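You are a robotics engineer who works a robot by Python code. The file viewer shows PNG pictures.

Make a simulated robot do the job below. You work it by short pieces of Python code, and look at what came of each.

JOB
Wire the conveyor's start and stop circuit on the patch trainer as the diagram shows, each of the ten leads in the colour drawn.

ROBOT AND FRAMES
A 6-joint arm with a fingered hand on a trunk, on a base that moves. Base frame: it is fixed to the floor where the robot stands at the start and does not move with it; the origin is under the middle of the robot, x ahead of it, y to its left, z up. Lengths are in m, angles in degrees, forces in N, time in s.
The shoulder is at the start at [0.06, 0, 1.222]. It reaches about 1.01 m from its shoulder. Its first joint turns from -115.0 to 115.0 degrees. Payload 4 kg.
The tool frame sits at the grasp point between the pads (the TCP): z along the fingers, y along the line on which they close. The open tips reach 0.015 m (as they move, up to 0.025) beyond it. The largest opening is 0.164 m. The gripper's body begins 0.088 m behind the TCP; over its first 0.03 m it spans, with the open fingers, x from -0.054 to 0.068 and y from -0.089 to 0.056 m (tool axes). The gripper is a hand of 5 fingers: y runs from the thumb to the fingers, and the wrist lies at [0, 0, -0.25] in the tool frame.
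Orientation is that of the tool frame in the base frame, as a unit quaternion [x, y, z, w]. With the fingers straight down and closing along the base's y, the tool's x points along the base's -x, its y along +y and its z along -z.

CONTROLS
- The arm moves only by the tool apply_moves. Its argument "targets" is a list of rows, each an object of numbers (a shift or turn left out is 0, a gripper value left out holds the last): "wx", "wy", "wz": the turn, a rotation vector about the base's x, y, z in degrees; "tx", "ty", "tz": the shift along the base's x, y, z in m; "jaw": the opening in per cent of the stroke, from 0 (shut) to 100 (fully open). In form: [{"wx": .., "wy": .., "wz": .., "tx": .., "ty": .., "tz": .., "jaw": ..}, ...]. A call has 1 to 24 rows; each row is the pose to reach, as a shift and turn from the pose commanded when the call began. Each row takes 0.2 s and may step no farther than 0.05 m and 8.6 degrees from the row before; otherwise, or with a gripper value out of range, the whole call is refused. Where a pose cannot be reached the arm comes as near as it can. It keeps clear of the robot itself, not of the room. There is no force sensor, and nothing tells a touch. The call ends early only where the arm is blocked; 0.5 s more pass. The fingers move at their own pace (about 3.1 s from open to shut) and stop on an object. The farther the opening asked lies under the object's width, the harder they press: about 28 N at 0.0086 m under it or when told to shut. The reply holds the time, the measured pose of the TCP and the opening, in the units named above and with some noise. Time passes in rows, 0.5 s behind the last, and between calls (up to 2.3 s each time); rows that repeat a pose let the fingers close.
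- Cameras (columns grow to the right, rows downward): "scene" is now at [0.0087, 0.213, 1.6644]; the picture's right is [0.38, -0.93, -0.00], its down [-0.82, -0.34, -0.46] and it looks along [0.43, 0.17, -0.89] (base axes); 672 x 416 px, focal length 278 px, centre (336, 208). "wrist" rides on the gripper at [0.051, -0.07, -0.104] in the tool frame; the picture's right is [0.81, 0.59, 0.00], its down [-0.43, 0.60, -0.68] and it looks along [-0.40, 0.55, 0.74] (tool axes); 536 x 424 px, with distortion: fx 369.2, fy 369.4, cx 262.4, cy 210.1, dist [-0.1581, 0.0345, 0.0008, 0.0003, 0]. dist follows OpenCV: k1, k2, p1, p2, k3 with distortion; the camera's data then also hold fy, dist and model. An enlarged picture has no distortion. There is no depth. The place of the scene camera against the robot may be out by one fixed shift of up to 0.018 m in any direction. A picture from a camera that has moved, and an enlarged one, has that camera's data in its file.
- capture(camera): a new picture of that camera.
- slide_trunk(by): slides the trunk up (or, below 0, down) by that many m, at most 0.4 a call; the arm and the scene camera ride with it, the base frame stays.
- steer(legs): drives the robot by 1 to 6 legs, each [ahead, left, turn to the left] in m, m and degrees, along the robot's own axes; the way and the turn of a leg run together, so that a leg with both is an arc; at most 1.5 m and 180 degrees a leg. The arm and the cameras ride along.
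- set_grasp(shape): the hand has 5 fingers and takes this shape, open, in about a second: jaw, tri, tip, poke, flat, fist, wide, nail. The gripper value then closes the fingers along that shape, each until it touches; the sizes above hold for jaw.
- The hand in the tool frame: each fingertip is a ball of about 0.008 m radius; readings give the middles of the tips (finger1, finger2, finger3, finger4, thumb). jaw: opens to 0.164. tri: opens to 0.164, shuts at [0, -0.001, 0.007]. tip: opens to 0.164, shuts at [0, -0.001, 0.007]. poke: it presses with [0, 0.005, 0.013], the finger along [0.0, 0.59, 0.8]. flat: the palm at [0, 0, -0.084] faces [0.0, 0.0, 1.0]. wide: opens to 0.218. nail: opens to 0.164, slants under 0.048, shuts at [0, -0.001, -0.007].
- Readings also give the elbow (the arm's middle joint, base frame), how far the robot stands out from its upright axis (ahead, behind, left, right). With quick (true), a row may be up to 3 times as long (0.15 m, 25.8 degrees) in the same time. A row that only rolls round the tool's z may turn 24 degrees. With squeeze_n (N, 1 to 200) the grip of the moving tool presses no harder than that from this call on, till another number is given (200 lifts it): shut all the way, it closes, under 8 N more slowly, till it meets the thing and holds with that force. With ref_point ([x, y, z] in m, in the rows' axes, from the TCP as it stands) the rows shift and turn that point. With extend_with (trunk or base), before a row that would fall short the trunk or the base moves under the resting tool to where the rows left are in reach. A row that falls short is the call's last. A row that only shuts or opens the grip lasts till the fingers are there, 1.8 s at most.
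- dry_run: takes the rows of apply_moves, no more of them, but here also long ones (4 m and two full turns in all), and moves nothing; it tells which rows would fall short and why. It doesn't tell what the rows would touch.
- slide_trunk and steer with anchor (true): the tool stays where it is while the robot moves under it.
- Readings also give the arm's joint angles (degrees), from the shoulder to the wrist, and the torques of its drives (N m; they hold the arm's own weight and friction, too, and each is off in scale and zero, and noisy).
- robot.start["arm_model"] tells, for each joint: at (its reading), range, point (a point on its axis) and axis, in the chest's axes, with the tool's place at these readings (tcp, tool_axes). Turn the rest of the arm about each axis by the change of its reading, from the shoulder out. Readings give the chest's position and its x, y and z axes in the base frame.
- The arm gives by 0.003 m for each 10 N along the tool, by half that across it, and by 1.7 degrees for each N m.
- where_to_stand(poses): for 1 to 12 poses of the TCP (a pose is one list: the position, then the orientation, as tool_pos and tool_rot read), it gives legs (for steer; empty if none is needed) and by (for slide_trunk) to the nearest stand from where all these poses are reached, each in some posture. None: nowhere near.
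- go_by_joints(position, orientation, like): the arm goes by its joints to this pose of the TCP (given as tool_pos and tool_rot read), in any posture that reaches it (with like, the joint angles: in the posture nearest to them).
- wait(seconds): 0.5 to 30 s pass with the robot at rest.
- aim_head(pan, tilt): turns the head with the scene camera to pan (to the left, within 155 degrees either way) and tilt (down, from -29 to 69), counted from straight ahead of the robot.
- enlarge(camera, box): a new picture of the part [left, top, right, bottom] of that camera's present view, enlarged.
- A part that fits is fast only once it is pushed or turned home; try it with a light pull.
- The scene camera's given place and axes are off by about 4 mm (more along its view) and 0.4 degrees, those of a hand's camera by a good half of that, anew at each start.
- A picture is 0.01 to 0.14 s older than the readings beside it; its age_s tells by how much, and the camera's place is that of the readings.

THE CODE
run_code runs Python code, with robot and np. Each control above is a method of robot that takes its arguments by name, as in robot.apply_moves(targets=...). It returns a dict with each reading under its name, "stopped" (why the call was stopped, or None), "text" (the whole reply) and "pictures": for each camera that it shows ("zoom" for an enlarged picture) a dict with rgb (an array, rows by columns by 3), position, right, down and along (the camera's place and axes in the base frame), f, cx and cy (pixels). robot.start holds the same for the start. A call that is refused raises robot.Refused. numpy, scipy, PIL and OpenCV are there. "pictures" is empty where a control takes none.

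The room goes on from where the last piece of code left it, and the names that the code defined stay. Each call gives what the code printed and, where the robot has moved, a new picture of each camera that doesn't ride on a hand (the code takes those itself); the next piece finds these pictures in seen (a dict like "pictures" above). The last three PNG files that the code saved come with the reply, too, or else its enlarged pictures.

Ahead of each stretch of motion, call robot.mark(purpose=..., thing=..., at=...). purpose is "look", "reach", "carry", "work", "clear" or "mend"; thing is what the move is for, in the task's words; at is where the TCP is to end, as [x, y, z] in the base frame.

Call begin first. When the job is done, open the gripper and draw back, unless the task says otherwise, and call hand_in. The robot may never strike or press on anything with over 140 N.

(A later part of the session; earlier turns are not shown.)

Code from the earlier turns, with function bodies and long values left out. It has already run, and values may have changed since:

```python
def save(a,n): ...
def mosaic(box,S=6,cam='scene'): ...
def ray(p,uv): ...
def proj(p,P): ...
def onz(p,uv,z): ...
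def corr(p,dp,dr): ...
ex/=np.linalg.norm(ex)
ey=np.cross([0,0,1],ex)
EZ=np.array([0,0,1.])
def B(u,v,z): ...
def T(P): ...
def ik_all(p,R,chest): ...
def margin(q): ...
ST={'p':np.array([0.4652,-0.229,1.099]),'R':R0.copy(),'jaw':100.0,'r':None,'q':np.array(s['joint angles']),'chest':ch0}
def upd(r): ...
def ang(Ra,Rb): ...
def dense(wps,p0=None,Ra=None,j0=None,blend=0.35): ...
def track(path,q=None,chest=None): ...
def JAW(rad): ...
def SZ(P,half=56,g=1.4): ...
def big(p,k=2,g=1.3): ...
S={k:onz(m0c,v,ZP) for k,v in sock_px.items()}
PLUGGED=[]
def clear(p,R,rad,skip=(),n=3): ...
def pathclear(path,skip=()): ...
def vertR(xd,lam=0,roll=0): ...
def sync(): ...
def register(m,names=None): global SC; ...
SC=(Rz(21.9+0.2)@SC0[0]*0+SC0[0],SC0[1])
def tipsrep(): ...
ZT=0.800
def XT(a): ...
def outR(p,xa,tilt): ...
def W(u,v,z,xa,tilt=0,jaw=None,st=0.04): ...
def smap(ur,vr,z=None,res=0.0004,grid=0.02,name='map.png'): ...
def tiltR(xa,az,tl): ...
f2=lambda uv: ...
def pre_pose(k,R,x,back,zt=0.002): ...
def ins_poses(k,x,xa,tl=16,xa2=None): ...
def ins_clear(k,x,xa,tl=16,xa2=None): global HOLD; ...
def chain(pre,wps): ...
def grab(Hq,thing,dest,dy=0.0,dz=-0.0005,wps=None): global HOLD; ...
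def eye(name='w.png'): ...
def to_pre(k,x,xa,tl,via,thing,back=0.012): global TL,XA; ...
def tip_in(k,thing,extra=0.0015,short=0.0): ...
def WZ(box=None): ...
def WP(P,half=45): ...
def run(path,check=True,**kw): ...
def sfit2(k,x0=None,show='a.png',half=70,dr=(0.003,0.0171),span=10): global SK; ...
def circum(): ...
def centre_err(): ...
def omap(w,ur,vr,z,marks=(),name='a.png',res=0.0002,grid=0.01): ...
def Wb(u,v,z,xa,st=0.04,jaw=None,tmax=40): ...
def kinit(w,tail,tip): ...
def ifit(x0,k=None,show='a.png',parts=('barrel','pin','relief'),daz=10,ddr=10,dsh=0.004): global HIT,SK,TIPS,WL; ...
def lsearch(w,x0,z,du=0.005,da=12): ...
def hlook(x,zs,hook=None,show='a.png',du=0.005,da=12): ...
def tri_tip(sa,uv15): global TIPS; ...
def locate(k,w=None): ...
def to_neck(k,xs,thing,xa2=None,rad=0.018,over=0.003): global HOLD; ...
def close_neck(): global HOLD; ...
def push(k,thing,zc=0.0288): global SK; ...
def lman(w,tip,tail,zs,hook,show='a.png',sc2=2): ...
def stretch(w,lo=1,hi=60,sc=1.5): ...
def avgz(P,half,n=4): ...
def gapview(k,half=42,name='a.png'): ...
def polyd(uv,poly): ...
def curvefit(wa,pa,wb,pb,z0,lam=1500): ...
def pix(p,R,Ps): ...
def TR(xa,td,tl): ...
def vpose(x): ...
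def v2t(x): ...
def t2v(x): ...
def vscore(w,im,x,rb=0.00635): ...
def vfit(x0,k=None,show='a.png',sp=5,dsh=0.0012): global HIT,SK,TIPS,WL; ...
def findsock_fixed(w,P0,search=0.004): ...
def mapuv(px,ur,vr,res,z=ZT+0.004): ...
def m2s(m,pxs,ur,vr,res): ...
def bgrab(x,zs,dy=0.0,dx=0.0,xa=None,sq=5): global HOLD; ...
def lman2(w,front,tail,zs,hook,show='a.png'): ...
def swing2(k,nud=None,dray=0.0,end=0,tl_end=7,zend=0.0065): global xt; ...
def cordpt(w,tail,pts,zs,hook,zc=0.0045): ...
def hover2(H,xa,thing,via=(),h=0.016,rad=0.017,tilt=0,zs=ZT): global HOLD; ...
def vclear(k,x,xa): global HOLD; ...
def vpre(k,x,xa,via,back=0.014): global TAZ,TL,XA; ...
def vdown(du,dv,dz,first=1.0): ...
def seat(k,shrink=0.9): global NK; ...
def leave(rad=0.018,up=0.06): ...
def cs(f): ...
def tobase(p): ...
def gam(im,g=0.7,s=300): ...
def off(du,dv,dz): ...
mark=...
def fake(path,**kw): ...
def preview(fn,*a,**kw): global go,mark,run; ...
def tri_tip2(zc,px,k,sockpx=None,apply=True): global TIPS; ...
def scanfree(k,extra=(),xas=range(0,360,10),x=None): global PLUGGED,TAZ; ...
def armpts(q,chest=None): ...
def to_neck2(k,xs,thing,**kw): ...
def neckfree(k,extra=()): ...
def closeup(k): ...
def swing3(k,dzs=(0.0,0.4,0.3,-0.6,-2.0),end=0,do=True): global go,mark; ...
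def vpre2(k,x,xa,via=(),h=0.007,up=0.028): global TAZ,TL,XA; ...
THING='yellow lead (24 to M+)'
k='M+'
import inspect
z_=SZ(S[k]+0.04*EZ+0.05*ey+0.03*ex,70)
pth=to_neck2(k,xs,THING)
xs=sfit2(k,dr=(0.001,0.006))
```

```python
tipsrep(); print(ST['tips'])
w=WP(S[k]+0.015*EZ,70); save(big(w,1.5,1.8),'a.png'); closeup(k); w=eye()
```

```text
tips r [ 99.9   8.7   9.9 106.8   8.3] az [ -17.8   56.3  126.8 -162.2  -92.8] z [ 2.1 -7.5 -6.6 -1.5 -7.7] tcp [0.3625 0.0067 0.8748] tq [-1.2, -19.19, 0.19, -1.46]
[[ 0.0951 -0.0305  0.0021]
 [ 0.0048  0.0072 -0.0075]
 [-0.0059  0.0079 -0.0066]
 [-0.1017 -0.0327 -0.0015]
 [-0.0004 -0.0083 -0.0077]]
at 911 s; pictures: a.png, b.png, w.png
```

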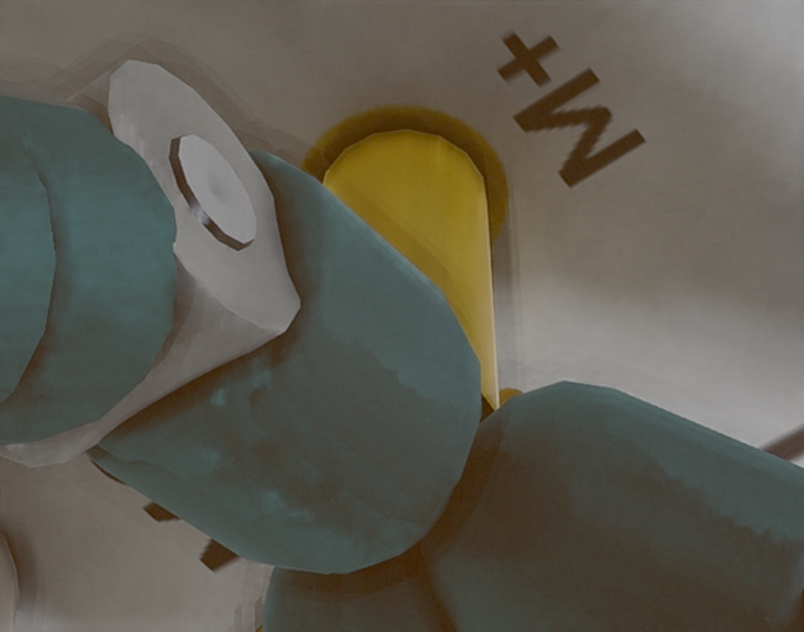

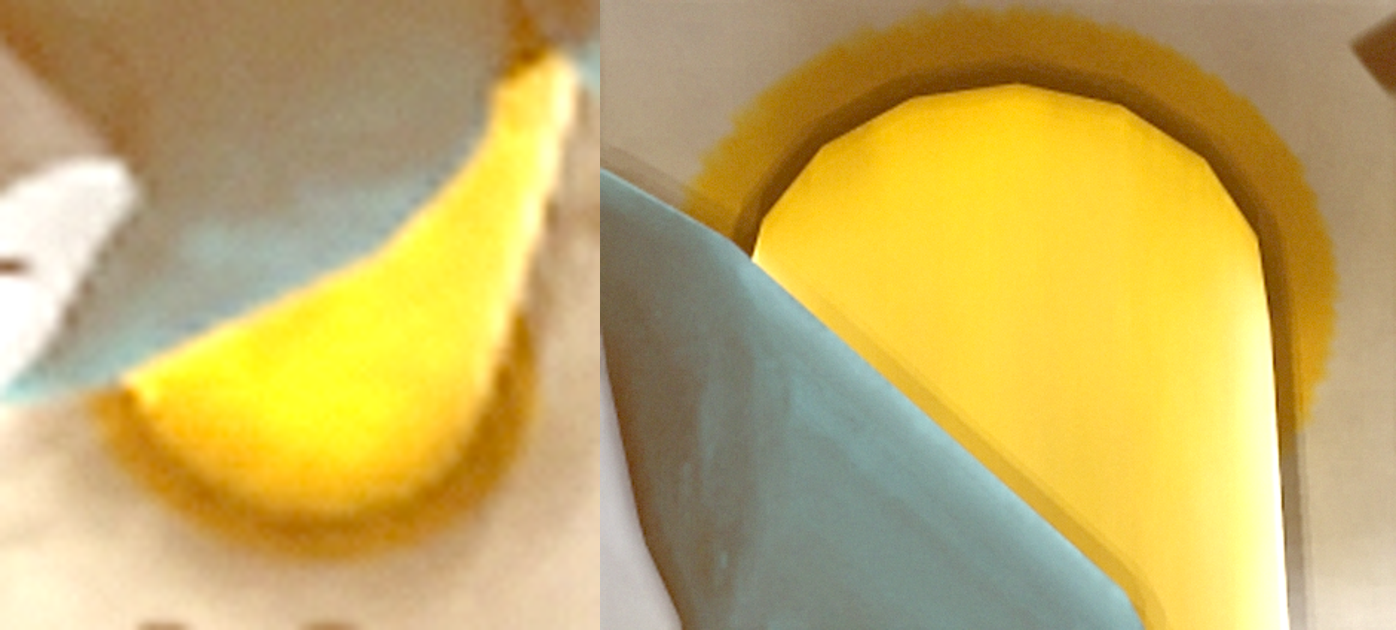

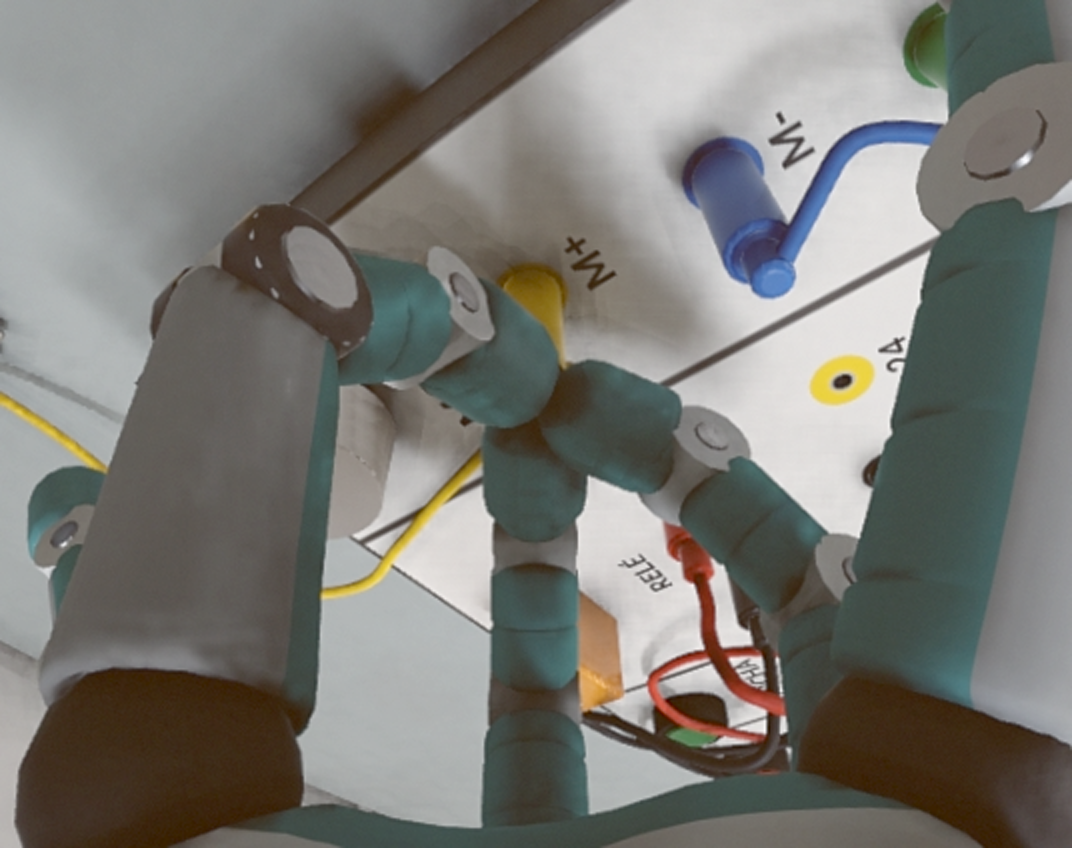

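```python
PLUGGED.append('M+')
m=smap((0.25,0.78),(-0.18,0.375),res=0.0005)
scanfree('24'); scanfree('24',('A2',)); scanfree('A2',('24',)); scanfree('A2')
scanfree('0VL'); scanfree('0VL',('+24L',)); scanfree('+24L'); scanfree('+24L',('0VL',)); scanfree('1')
```

```text
24 () [(0, 4.8), (30, 5.5), (40, 5.6), (120, 2.3), (180, 12.1), (190, 12.9), (200, 7.6), (210, 3.7), (220, 2.3), (260, 4.8), (270, 9.1), (280, 8.3), (290, 3.2), (330, 2.0)]
24 ('A2',) [(0, 4.8), (30, 5.5), (40, 5.6), (120, 2.3), (180, 11.2), (190, 4.8), (220, 2.3), (260, 4.8), (270, 9.1), (280, 8.3), (290, 3.2), (330, 2.0)]
A2 ('24',) [(40, 2.3), (120, 4.5), (150, 4.3), (160, 5.9), (170, 9.5), (180, 13.0), (210, 3.7), (230, 3.6), (240, 7.3), (250, 10.6), (300, 4.1), (330, 3.6)]
A2 () [(20, 12.5), (30, 13.3), (40, 2.3), (120, 4.5), (150, 4.3), (160, 5.9), (170, 9.5), (180, 14.3), (210, 3.7), (230, 3.6), (240, 7.3), (250, 10.6), (300, 4.1), (330, 3.6)]
0VL () [(80, 4.8), (90, 9.1), (100, 8.3), (110, 3.2), (210, 6.1), (220, 13.3), (230, 10.0), (240, 6.5), (280, 3.1), (290, 7.5), (300, 11.6), (310, 6.3)]
0VL ('+24L',) [(80, 4.7), (90, 9.1), (100, 8.3), (110, 3.2), (210, 3.8), (220, 2.4), (230, 3.6), (240, 6.5), (280, 3.1), (290, 7.5), (300, 11.6), (310, 6.3)]
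+24L () [(80, 4.8), (90, 9.1), (100, 8.3), (200, 6.9), (210, 11.7), (220, 13.7), (230, 9.5), (240, 6.6), (250, 3.3), (300, 4.6)]
+24L ('0VL',) [(80, 4.8), (90, 9.1), (100, 8.3), (200, 6.9), (210, 11.7), (220, 5.7), (300, 4.6)]
1 () [(0, 8.2), (10, 5.4), (20, 4.7), (30, 5.0), (40, 7.7), (60, 2.3), (80, 8.5), (90, 11.8), (100, 11.2), (110, 11.9), (120, 11.6), (130, 13.2), (140, 7.5), (150, 2.0), (180, 3.2), (240, 5.0), (280, 3.1), (290, 9.8), (320, 4.2), (330, 3.6), (350, 3.8)]
at 911 s; pictures: map.png
```

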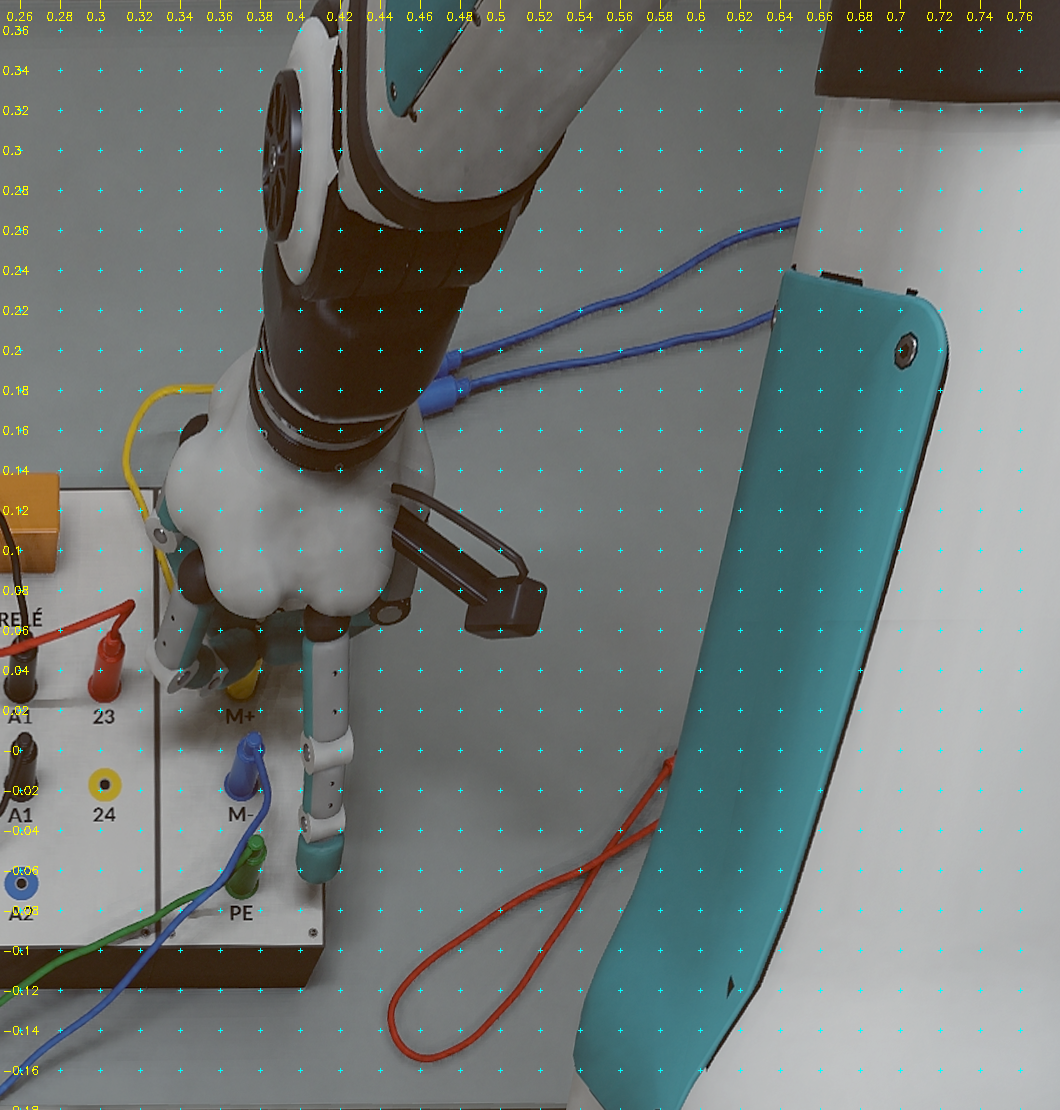

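```python
HOLD=False
pre=leave()
H=B(0.506,0.1845,ZT+0.003); THING_N='blue lead (0 V to A2)'
path=chain(pre,[W(0.42,0.07,0.95,240,jaw=JAW(0.015)),W(0.50,0.175,0.90,195),W(0.506,0.1845,0.86,190,st=0.03),W(0.506,0.1845,0.819,190,st=0.018)])
print(len(path),track(path)[1:],pathclear(path[3:]),clear(H,outR(H,190,0),0.015,skip=('bench',)))
mark('clear',THING,path[4][0]); run(path[:5])
THING=THING_N; mark('reach',THING,H); run(path[5:])
w=WZ(); save(big(w,2,1.6),'w.png')
```

```text
20 (np.float64(6.284241047768319), np.float64(26.194680983209267)) [((0.0039, 'plug M+', 'tip270'), 0), ((0.004, 'bench', 'tip54'), 16)] [(0.0196, 'box', 'tip-18'), (0.0491, 'motor', 'tip-18'), (0.063, 'shaft', 'tip-18')]
t 912.7 err mm [ 2.3 -0.1  0.6] deg 0.16 w 0.0209 q [ -5  31 121   0  28 -84]
t 916.9 err mm [ 2.2  1.  -1.3] deg 0.23 w 0.0149 q [ 10  62  76   0  41 -20]
at 917 s; pictures: scene, w.png
```

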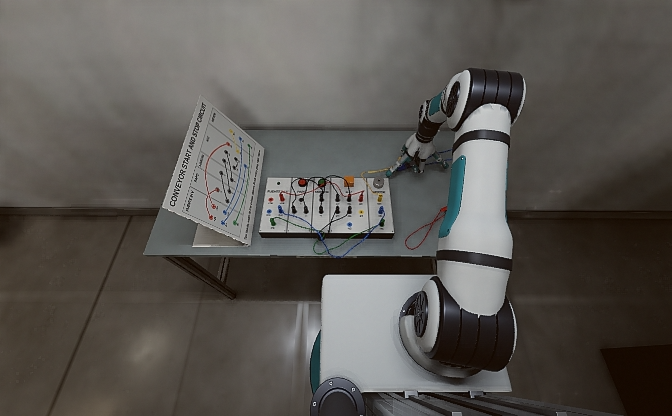

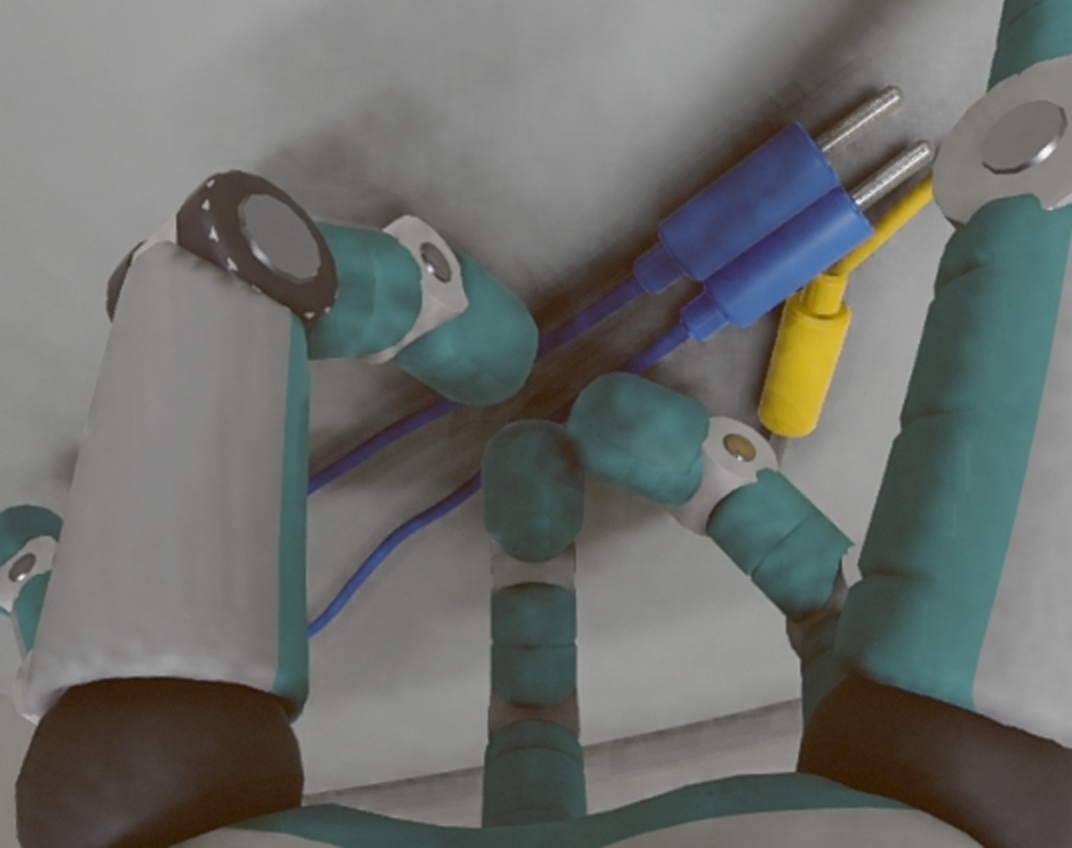

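```python
xg,Hq=lman(w,(900,92),(643,277),ZT,0.0305)
H1,a1=cordpt(w,(643,277),[(590,320),(540,352),(450,407),(380,448),(312,488)],ZT,0.0305,zc=0.005)
for nm_,px_ in (('S',[(643,277),(590,320),(540,352),(450,407),(380,448),(312,488)]),('N',[(688,328),(632,368),(565,420),(480,482),(400,533)])):
    print(nm_,[np.round(1000*ST['Rm'].T@(onz(w,f2(p_),ZT+0.005)-ST['pm']),1).tolist() for p_ in px_])
tipsrep(); print(np.round(ST['tips']*1000,1))
omap(w,(0.40,0.58),(0.14,0.25),ZT+0.005,marks=[Hq,H1],name='b.png')
```

```text
len 52.5
plug [   0.4621    0.1725 -162.7313] [   0.4623    0.1727 -162.7348] sc 0.50 hook in tool [ 2.   1.2 14.7] rear in tool [32.3 -2.7 11.4]
hook [0.5048 0.1868 0.803 ] cord dir -167 s [  8.  22.  34.  58.  79. 102.] in tool [ 3.1  1.9 14.7]
S [[25.1, -1.1, 12.8], [11.9, 1.4, 12.8], [-0.4, 2.1, 12.7], [-24.3, 2.9, 12.7], [-45.1, 3.2, 12.6], [-67.9, 3.4, 12.5]]
N [[26.6, 14.1, 12.7], [12.5, 16.4, 12.7], [-6.6, 20.4, 12.6], [-33.7, 25.2, 12.6], [-62.1, 28.4, 12.5]]
tips r [115.1  14.6  16.1 119.4  15.9] az [ -18.2   53.9  125.7 -161.9  -90.4] z [ -8.2  -8.   -7.2 -10.2  -8.7] tcp [0.5082 0.1855 0.8177] tq [-0.75, -37.4, -0.08, -8.22]
[[ 109.3  -36.    -8.2]
 [   8.6   11.8   -8. ]
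 [  -9.4   13.1   -7.2]
 [-113.5  -37.1  -10.2]
 [  -0.1  -15.9   -8.7]]
at 917 s; pictures: a.png, b.png
```

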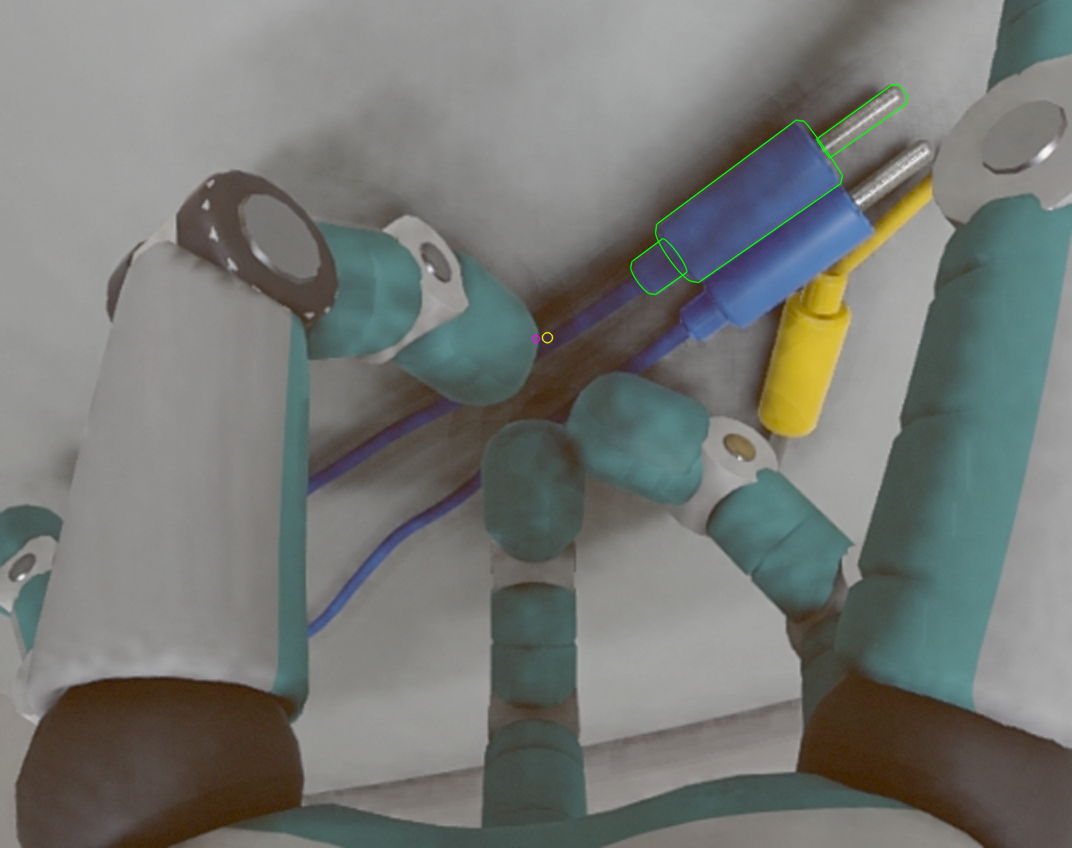

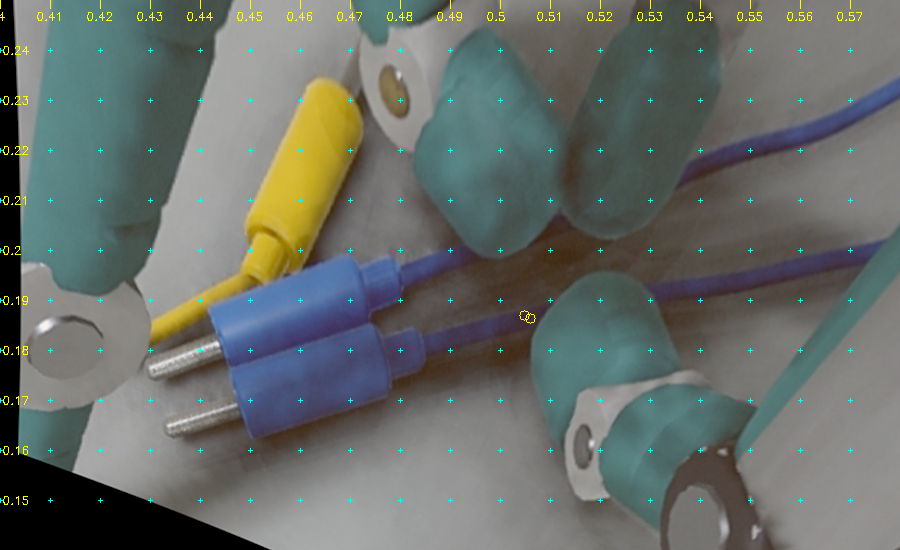

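```python
k='0VL'
Hm=(Hq+H1)/2
grab(Hm,THING,S[k]+0.06*EZ,dy=-0.0035,wps=[W(0.508,0.19,0.93,190,st=0.03)])
w=eye()
```

```text
t 919.0 err mm [0.5 0.7 1.2] deg 0.23 w 0.0 q [ 10  64  76   0  40 -20]
tips r [115.1   6.7   8.6 119.4   7.8] az [ -18.2   42.6  137.4 -161.9  -87.8] z [ -8.2  -3.5  -3.7 -10.2  -4.6] tcp [0.5043 0.1827 0.8037] tq [-0.23, -33.54, -0.21, -6.26]
t 921.3 err mm [-0.3  1.7 -4. ] deg 0.20 w 0.0 q [ 10  51  79   0  50 -20]
at 922 s; pictures: scene, w.png
```

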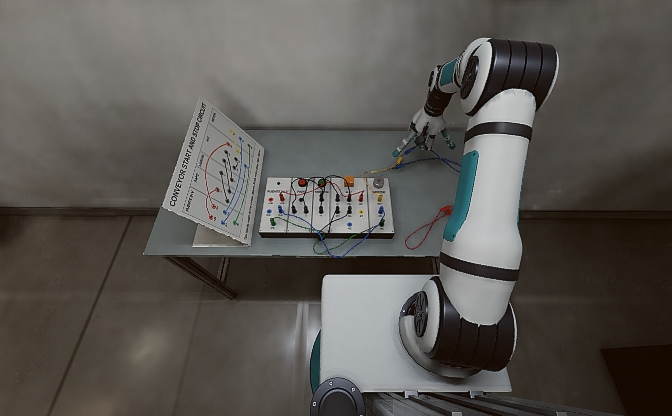

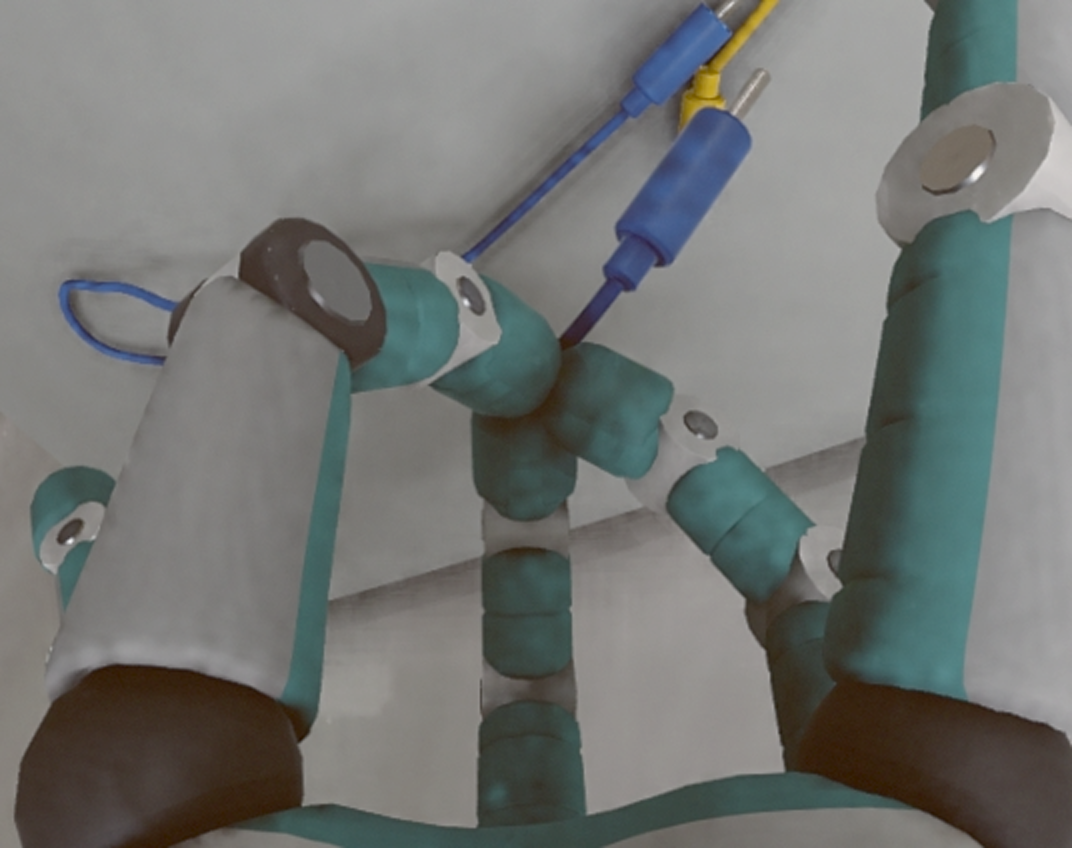

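```python
wps=[Wb(0.52,0.20,1.05,190),Wb(0.52,0.205,1.18,190),Wb(0.505,0.205,1.30,190,st=0.03)]
path=dense(wps); print(len(path),track(path)[1:],[round(ang(w_[1],vertR(XT(190))),1) for w_ in wps])
mark('carry',THING,S[k]+0.06*EZ); run(path)
r=robot.slide_trunk(by=0.12); upd(r); sync(); print(T(ST['pm']),T(ST['chest'][0]))
w=eye()
```

```text
11 (np.float64(3.913203456964233), np.float64(12.906630628085736)) [np.float64(0.0), np.float64(6.0), np.float64(18.0)]
t 924.3 err mm [ 2.4  0.9 -3.6] deg 0.23 w 0.0 q [ 10  21  74   0  67 -19]
[0.5082 0.206  1.417 ] [ 0.4017 -0.4916  1.3368]
at 928 s; pictures: scene, w.png
```

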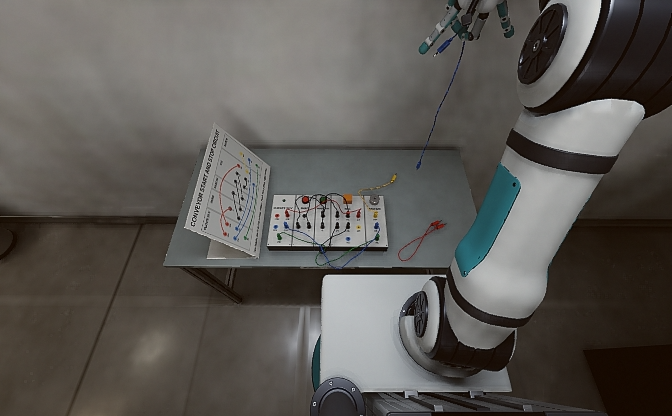

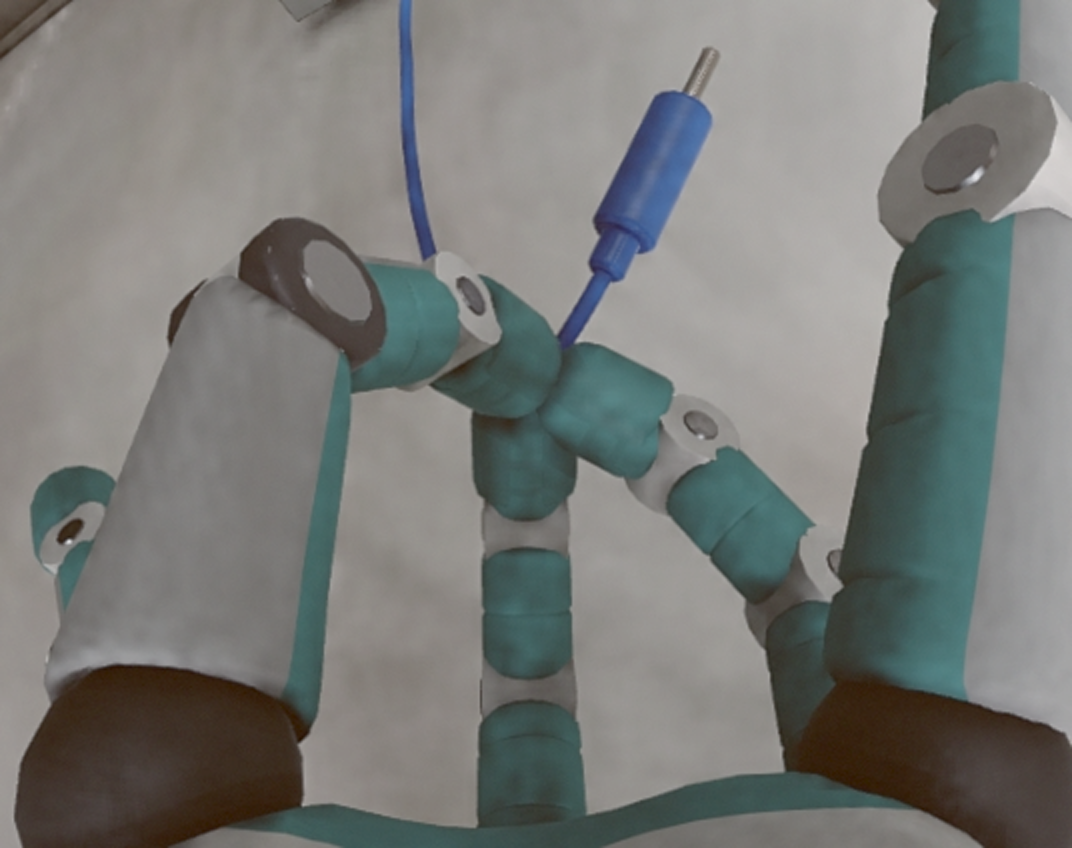

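```python
cx_=ST['chest'][1][:,0]; print('heading',np.degrees(np.arctan2(cx_@ey,cx_@ex)))
mark('carry',THING,S[k]+0.06*EZ)
r=robot.steer(legs=[[0,0.23,0]]); upd(r); sync(); print(r['stopped'],T(ST['pm']),T(ST['chest'][0]))
cx_=ST['chest'][1][:,0]; print('heading',np.degrees(np.arctan2(cx_@ey,cx_@ex)))
```

```text
heading 90.46840282583682
None [0.2867 0.2043 1.4175] [ 0.1771 -0.4929  1.3368]
heading 90.14708723645592
at 931 s; pictures: scene
```

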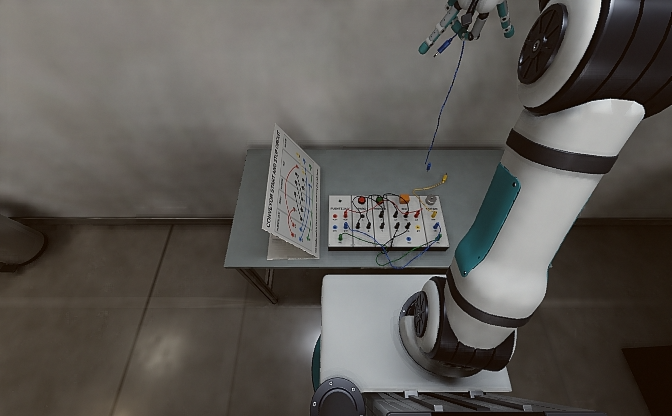

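```python
p0_=corr(robot.capture(camera='scene')['pictures']['scene'],*SC); uv=proj(p0_,np.array([S[k_] for k_ in S]))
box=[float(np.floor(uv[:,0].min())-8),float(np.floor(uv[:,1].min())-8),float(uv[:,0].max()+8),float(uv[:,1].max()+8)]
register(mosaic(box))
m=smap((-0.1,0.6),(-0.2,0.375),res=0.0006)
z_=SZ(B(0.30,0.21,0.87),40); save(z_['rgb'],'a.png')
```

```text
reg 5 [-0.0155 -0.0068  0.0015] [-0.1094  0.163   0.1741] rms px 0.04
at 942 s; pictures: map.png, a.png
```

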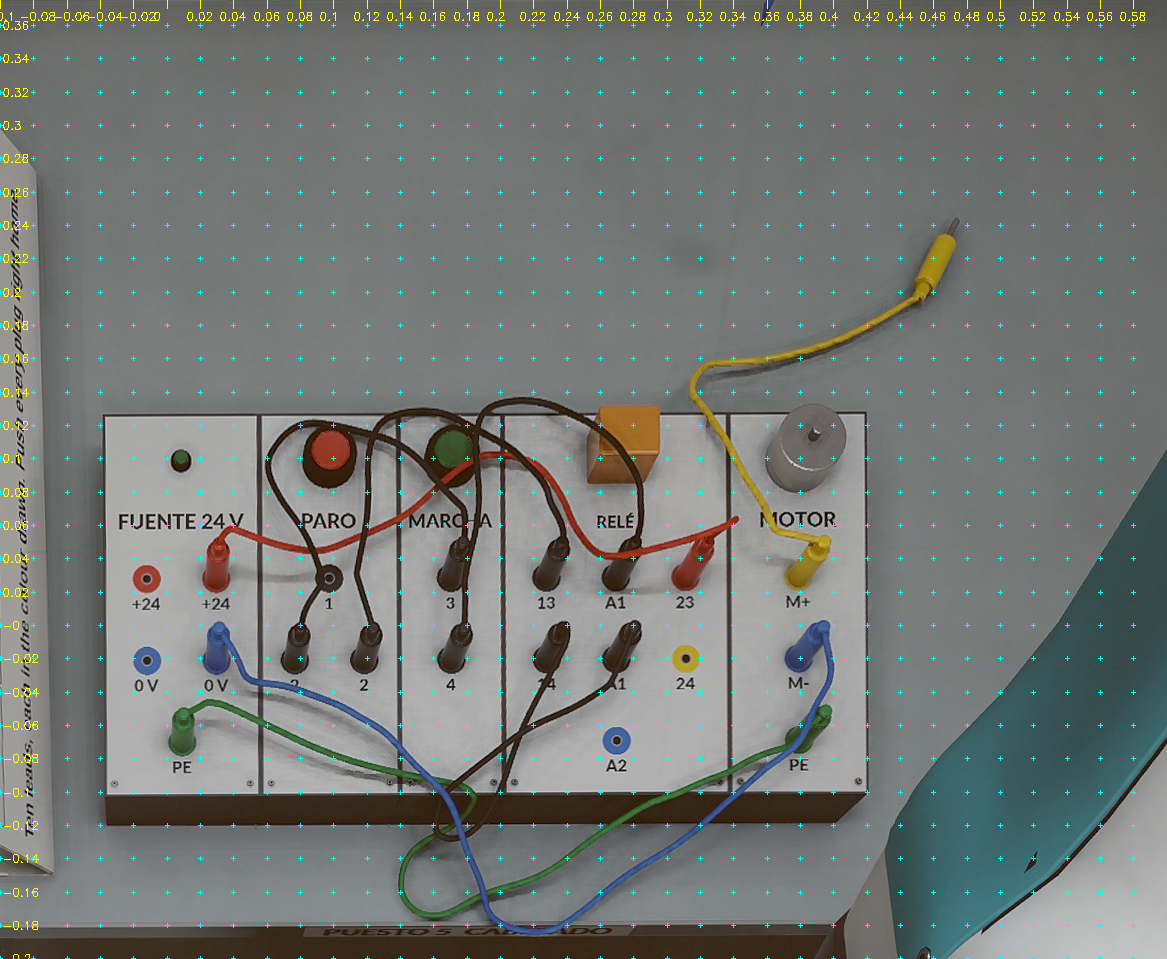

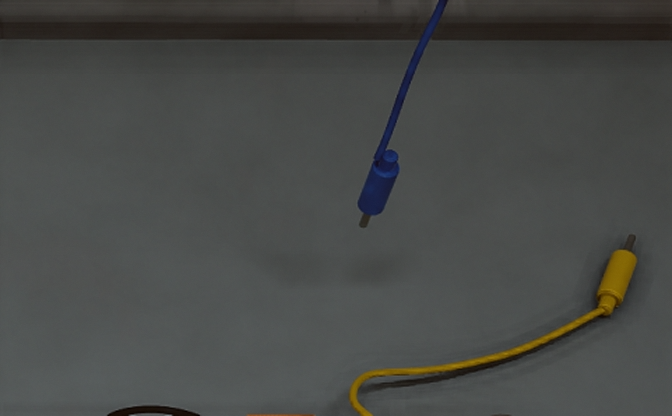

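```python
o_,d_=ray(z_,(364,226))
for v_ in (0.19,0.205,0.22):
    t_=(v_-T(o_)[1])/(d_@ey); print(np.round(T(o_+t_*d_),3))
for i in range(3):
    z2=SZ(B(0.30,0.21,0.87),40); a=z2['rgb'].astype(float); bm=(a[...,2]>a[...,0]*1.6)&(a[...,2]>50); ys,xs_=np.nonzero(bm); j=np.argmax(ys); print(xs_[j],ys[j])
w=eye()
for z in (1.42,1.38,1.34):
    for v_ in (0.24,0.27,0.29):
        w_=Wb(0.14,v_,z,200); print(z,v_,round(ang(w_[1],vertR(XT(200))),1),max([margin(q) for q in ik_all(w_[0],w_[1],ST['chest'])]+[-99]))
```

```text
[0.308 0.19  0.882]
[0.315 0.205 0.862]
[0.322 0.22  0.842]
349 205
306 214
384 210
1.42 0.24 20.0 14.480636272899574
1.42 0.27 22.0 14.842717393824984
1.42 0.29 22.0 12.506765504106014
1.38 0.24 16.0 13.868568824243596
1.38 0.27 18.0 13.98336463579156
1.38 0.29 20.0 14.986473921544956
1.34 0.24 12.0 13.054644712011239
1.34 0.27 14.0 12.887722020803821
1.34 0.29 16.0 13.693416592583077
at 948 s; pictures: w.png
```

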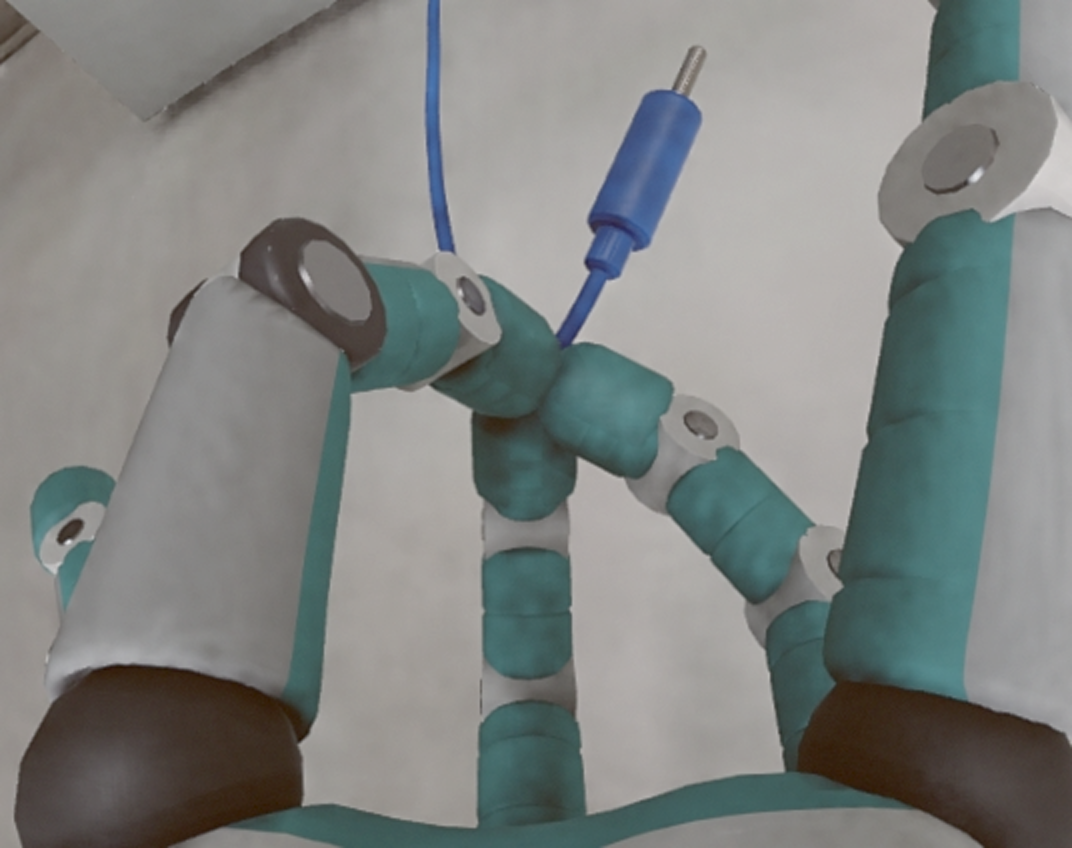

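```python
wps=[Wb(0.135,0.27,1.385,205,st=0.0235),Wb(0.132,0.275,1.355,208,st=0.012),Wb(0.118,0.24,1.318,210,st=0.018),Wb(0.085,0.165,1.27,214,st=0.028)]
path=dense(wps); print(len(path),track(path)[1:])
mark('carry',THING,S[k]+0.06*EZ); run(path)
r=robot.slide_trunk(by=-0.12); upd(r); sync(); print(T(ST['pm']),T(ST['chest'][0]))
w=eye()
m=smap((-0.1,0.35),(-0.12,0.375),res=0.0006)
```

```text
17 (np.float64(3.8516178878272314), np.float64(12.874590036984046))
t 952.7 err mm [ 0.6 -0.   0.8] deg 0.16 w 0.0 q [ -8  29  82   0  67 -25]
[0.087  0.1641 1.1512] [ 0.1778 -0.4931  1.2174]
at 958 s; pictures: scene, w.png, map.png
```

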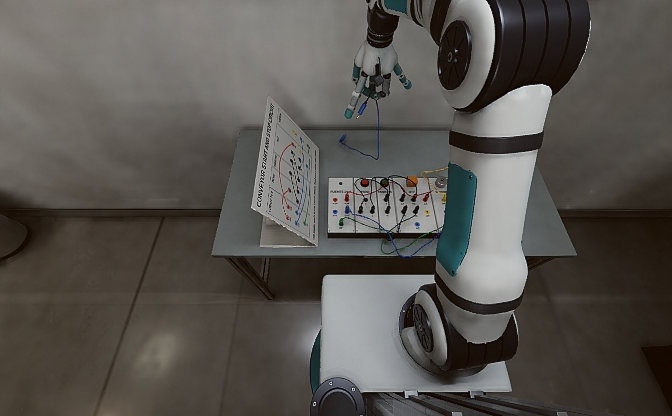

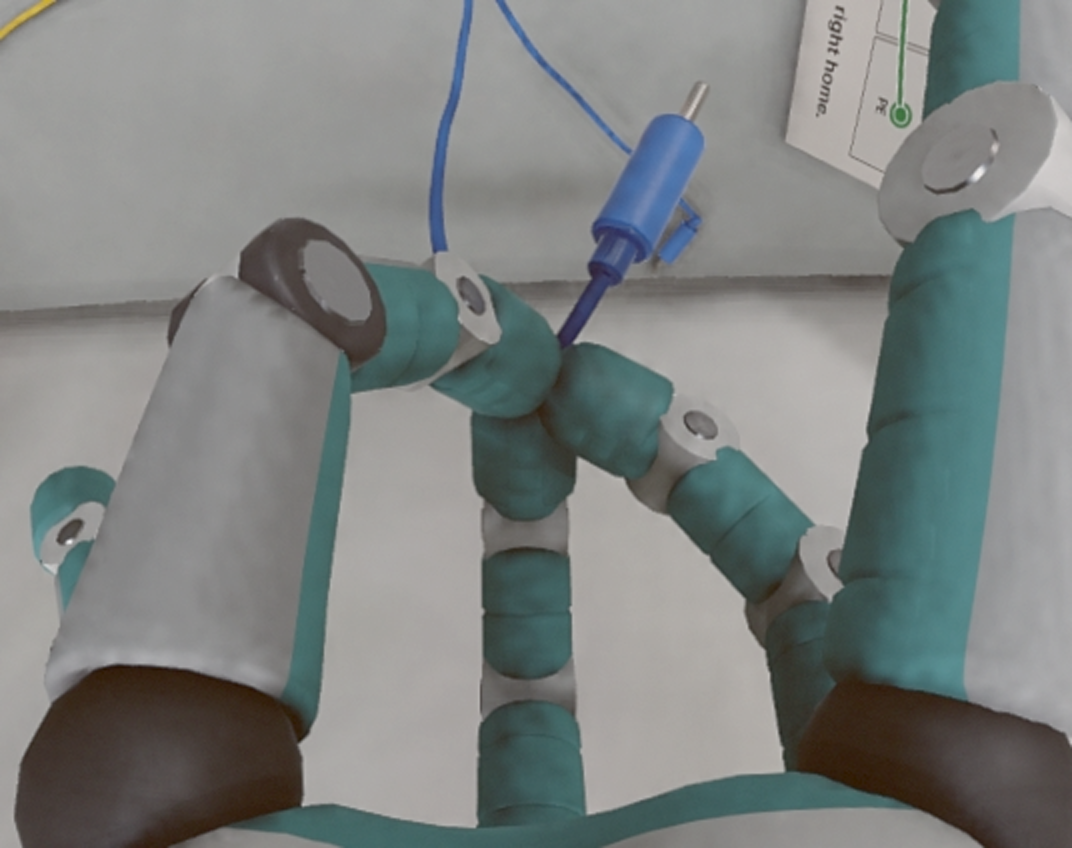

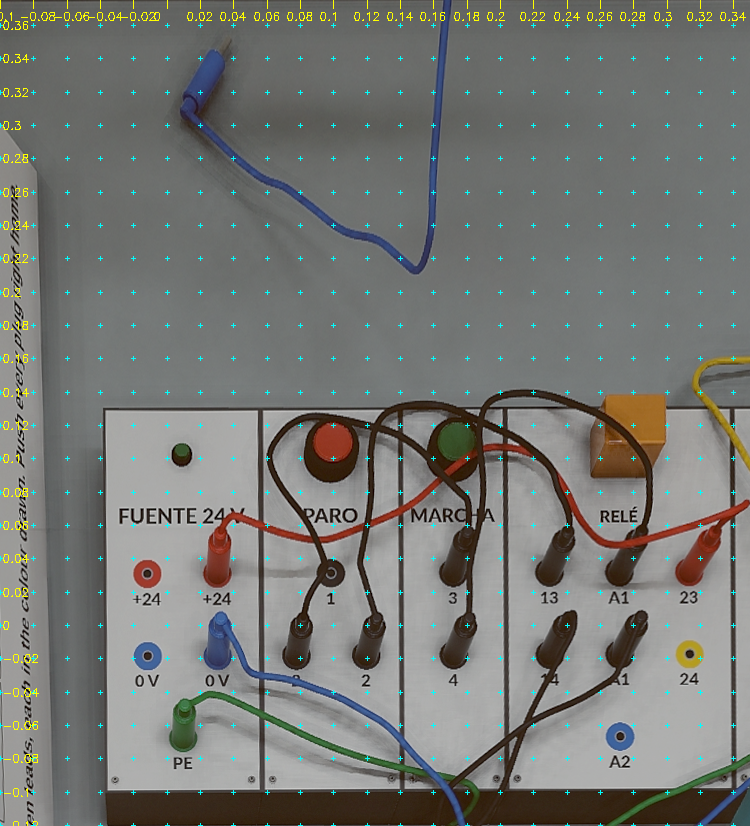

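```python
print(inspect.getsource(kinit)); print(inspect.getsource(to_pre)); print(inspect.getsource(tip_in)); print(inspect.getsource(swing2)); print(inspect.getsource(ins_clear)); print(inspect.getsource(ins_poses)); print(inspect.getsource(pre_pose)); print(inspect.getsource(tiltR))
x0=kinit(w,(603,272),(703,84)); xt=ifit(x0,None,daz=4,ddr=4,dsh=0.002); TAZ=xt[4]
for xa in (205,210,215,220,225,230,235):
    print(xa,[ins_clear(k,xt,xa,tl) for tl in (8,)])
```

```text
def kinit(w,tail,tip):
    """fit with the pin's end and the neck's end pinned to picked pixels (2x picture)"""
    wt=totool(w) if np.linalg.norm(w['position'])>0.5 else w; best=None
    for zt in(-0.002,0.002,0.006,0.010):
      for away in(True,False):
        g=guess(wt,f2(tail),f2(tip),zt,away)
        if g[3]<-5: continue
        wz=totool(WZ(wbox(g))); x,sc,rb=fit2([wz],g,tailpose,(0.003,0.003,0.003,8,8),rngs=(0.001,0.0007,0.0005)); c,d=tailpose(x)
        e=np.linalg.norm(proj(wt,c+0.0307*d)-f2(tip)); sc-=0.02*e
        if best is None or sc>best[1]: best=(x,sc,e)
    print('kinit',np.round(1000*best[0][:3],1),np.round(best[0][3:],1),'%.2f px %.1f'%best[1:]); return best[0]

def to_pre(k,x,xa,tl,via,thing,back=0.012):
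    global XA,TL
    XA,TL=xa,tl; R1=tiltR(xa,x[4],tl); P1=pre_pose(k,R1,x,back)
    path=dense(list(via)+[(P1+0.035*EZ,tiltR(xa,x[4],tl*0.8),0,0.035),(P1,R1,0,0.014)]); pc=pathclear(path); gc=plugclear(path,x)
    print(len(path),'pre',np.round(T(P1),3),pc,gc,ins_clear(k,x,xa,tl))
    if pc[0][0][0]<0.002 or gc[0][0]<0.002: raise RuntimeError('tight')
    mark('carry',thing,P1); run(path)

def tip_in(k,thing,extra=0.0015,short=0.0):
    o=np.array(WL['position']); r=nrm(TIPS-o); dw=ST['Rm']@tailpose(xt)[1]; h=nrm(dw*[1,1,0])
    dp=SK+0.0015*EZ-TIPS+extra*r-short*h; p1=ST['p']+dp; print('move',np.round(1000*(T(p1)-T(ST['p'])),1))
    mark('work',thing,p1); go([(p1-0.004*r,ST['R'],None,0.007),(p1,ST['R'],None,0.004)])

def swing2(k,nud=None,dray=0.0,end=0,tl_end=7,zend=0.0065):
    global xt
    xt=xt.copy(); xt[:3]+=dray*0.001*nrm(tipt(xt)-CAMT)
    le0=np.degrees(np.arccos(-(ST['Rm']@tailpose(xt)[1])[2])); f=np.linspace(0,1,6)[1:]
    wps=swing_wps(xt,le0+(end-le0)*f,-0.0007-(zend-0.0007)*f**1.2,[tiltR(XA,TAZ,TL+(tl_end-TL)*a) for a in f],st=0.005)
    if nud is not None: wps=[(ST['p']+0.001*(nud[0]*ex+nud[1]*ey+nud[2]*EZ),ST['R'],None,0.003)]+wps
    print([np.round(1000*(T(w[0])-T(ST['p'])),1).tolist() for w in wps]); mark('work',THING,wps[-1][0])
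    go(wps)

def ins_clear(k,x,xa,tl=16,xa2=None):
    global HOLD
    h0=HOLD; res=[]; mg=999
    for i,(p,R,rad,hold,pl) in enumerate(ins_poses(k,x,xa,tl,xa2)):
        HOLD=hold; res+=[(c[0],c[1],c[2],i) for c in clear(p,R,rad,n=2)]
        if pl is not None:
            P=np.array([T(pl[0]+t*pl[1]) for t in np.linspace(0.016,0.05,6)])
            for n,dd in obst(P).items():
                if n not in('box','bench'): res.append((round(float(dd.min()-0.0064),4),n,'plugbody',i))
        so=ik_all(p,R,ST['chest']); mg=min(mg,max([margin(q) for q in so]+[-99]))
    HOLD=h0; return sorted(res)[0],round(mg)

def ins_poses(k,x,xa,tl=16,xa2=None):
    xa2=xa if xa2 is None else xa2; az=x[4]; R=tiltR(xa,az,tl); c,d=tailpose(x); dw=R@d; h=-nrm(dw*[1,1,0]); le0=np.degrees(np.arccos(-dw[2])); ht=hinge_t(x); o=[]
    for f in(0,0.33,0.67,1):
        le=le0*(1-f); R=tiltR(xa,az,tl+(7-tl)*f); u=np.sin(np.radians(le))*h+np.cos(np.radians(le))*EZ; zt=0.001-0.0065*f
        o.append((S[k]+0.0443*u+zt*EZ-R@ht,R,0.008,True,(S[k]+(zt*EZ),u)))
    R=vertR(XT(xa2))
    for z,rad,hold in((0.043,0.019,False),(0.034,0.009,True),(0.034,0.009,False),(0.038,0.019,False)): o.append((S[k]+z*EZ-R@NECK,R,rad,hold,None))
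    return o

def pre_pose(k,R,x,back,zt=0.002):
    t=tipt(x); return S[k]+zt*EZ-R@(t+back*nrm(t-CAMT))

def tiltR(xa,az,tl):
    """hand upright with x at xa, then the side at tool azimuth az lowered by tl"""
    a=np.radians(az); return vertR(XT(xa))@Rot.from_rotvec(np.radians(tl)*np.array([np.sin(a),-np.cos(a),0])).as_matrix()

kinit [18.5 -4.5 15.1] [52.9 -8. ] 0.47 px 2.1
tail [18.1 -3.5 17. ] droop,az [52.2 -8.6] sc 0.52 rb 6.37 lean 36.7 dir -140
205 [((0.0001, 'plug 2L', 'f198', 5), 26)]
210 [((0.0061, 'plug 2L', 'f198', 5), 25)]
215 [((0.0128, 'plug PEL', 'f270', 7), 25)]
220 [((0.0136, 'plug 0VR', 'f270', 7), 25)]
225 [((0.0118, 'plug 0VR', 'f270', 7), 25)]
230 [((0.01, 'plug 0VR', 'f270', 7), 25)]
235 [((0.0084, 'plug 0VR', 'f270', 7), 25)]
at 958 s; pictures: a.png
```

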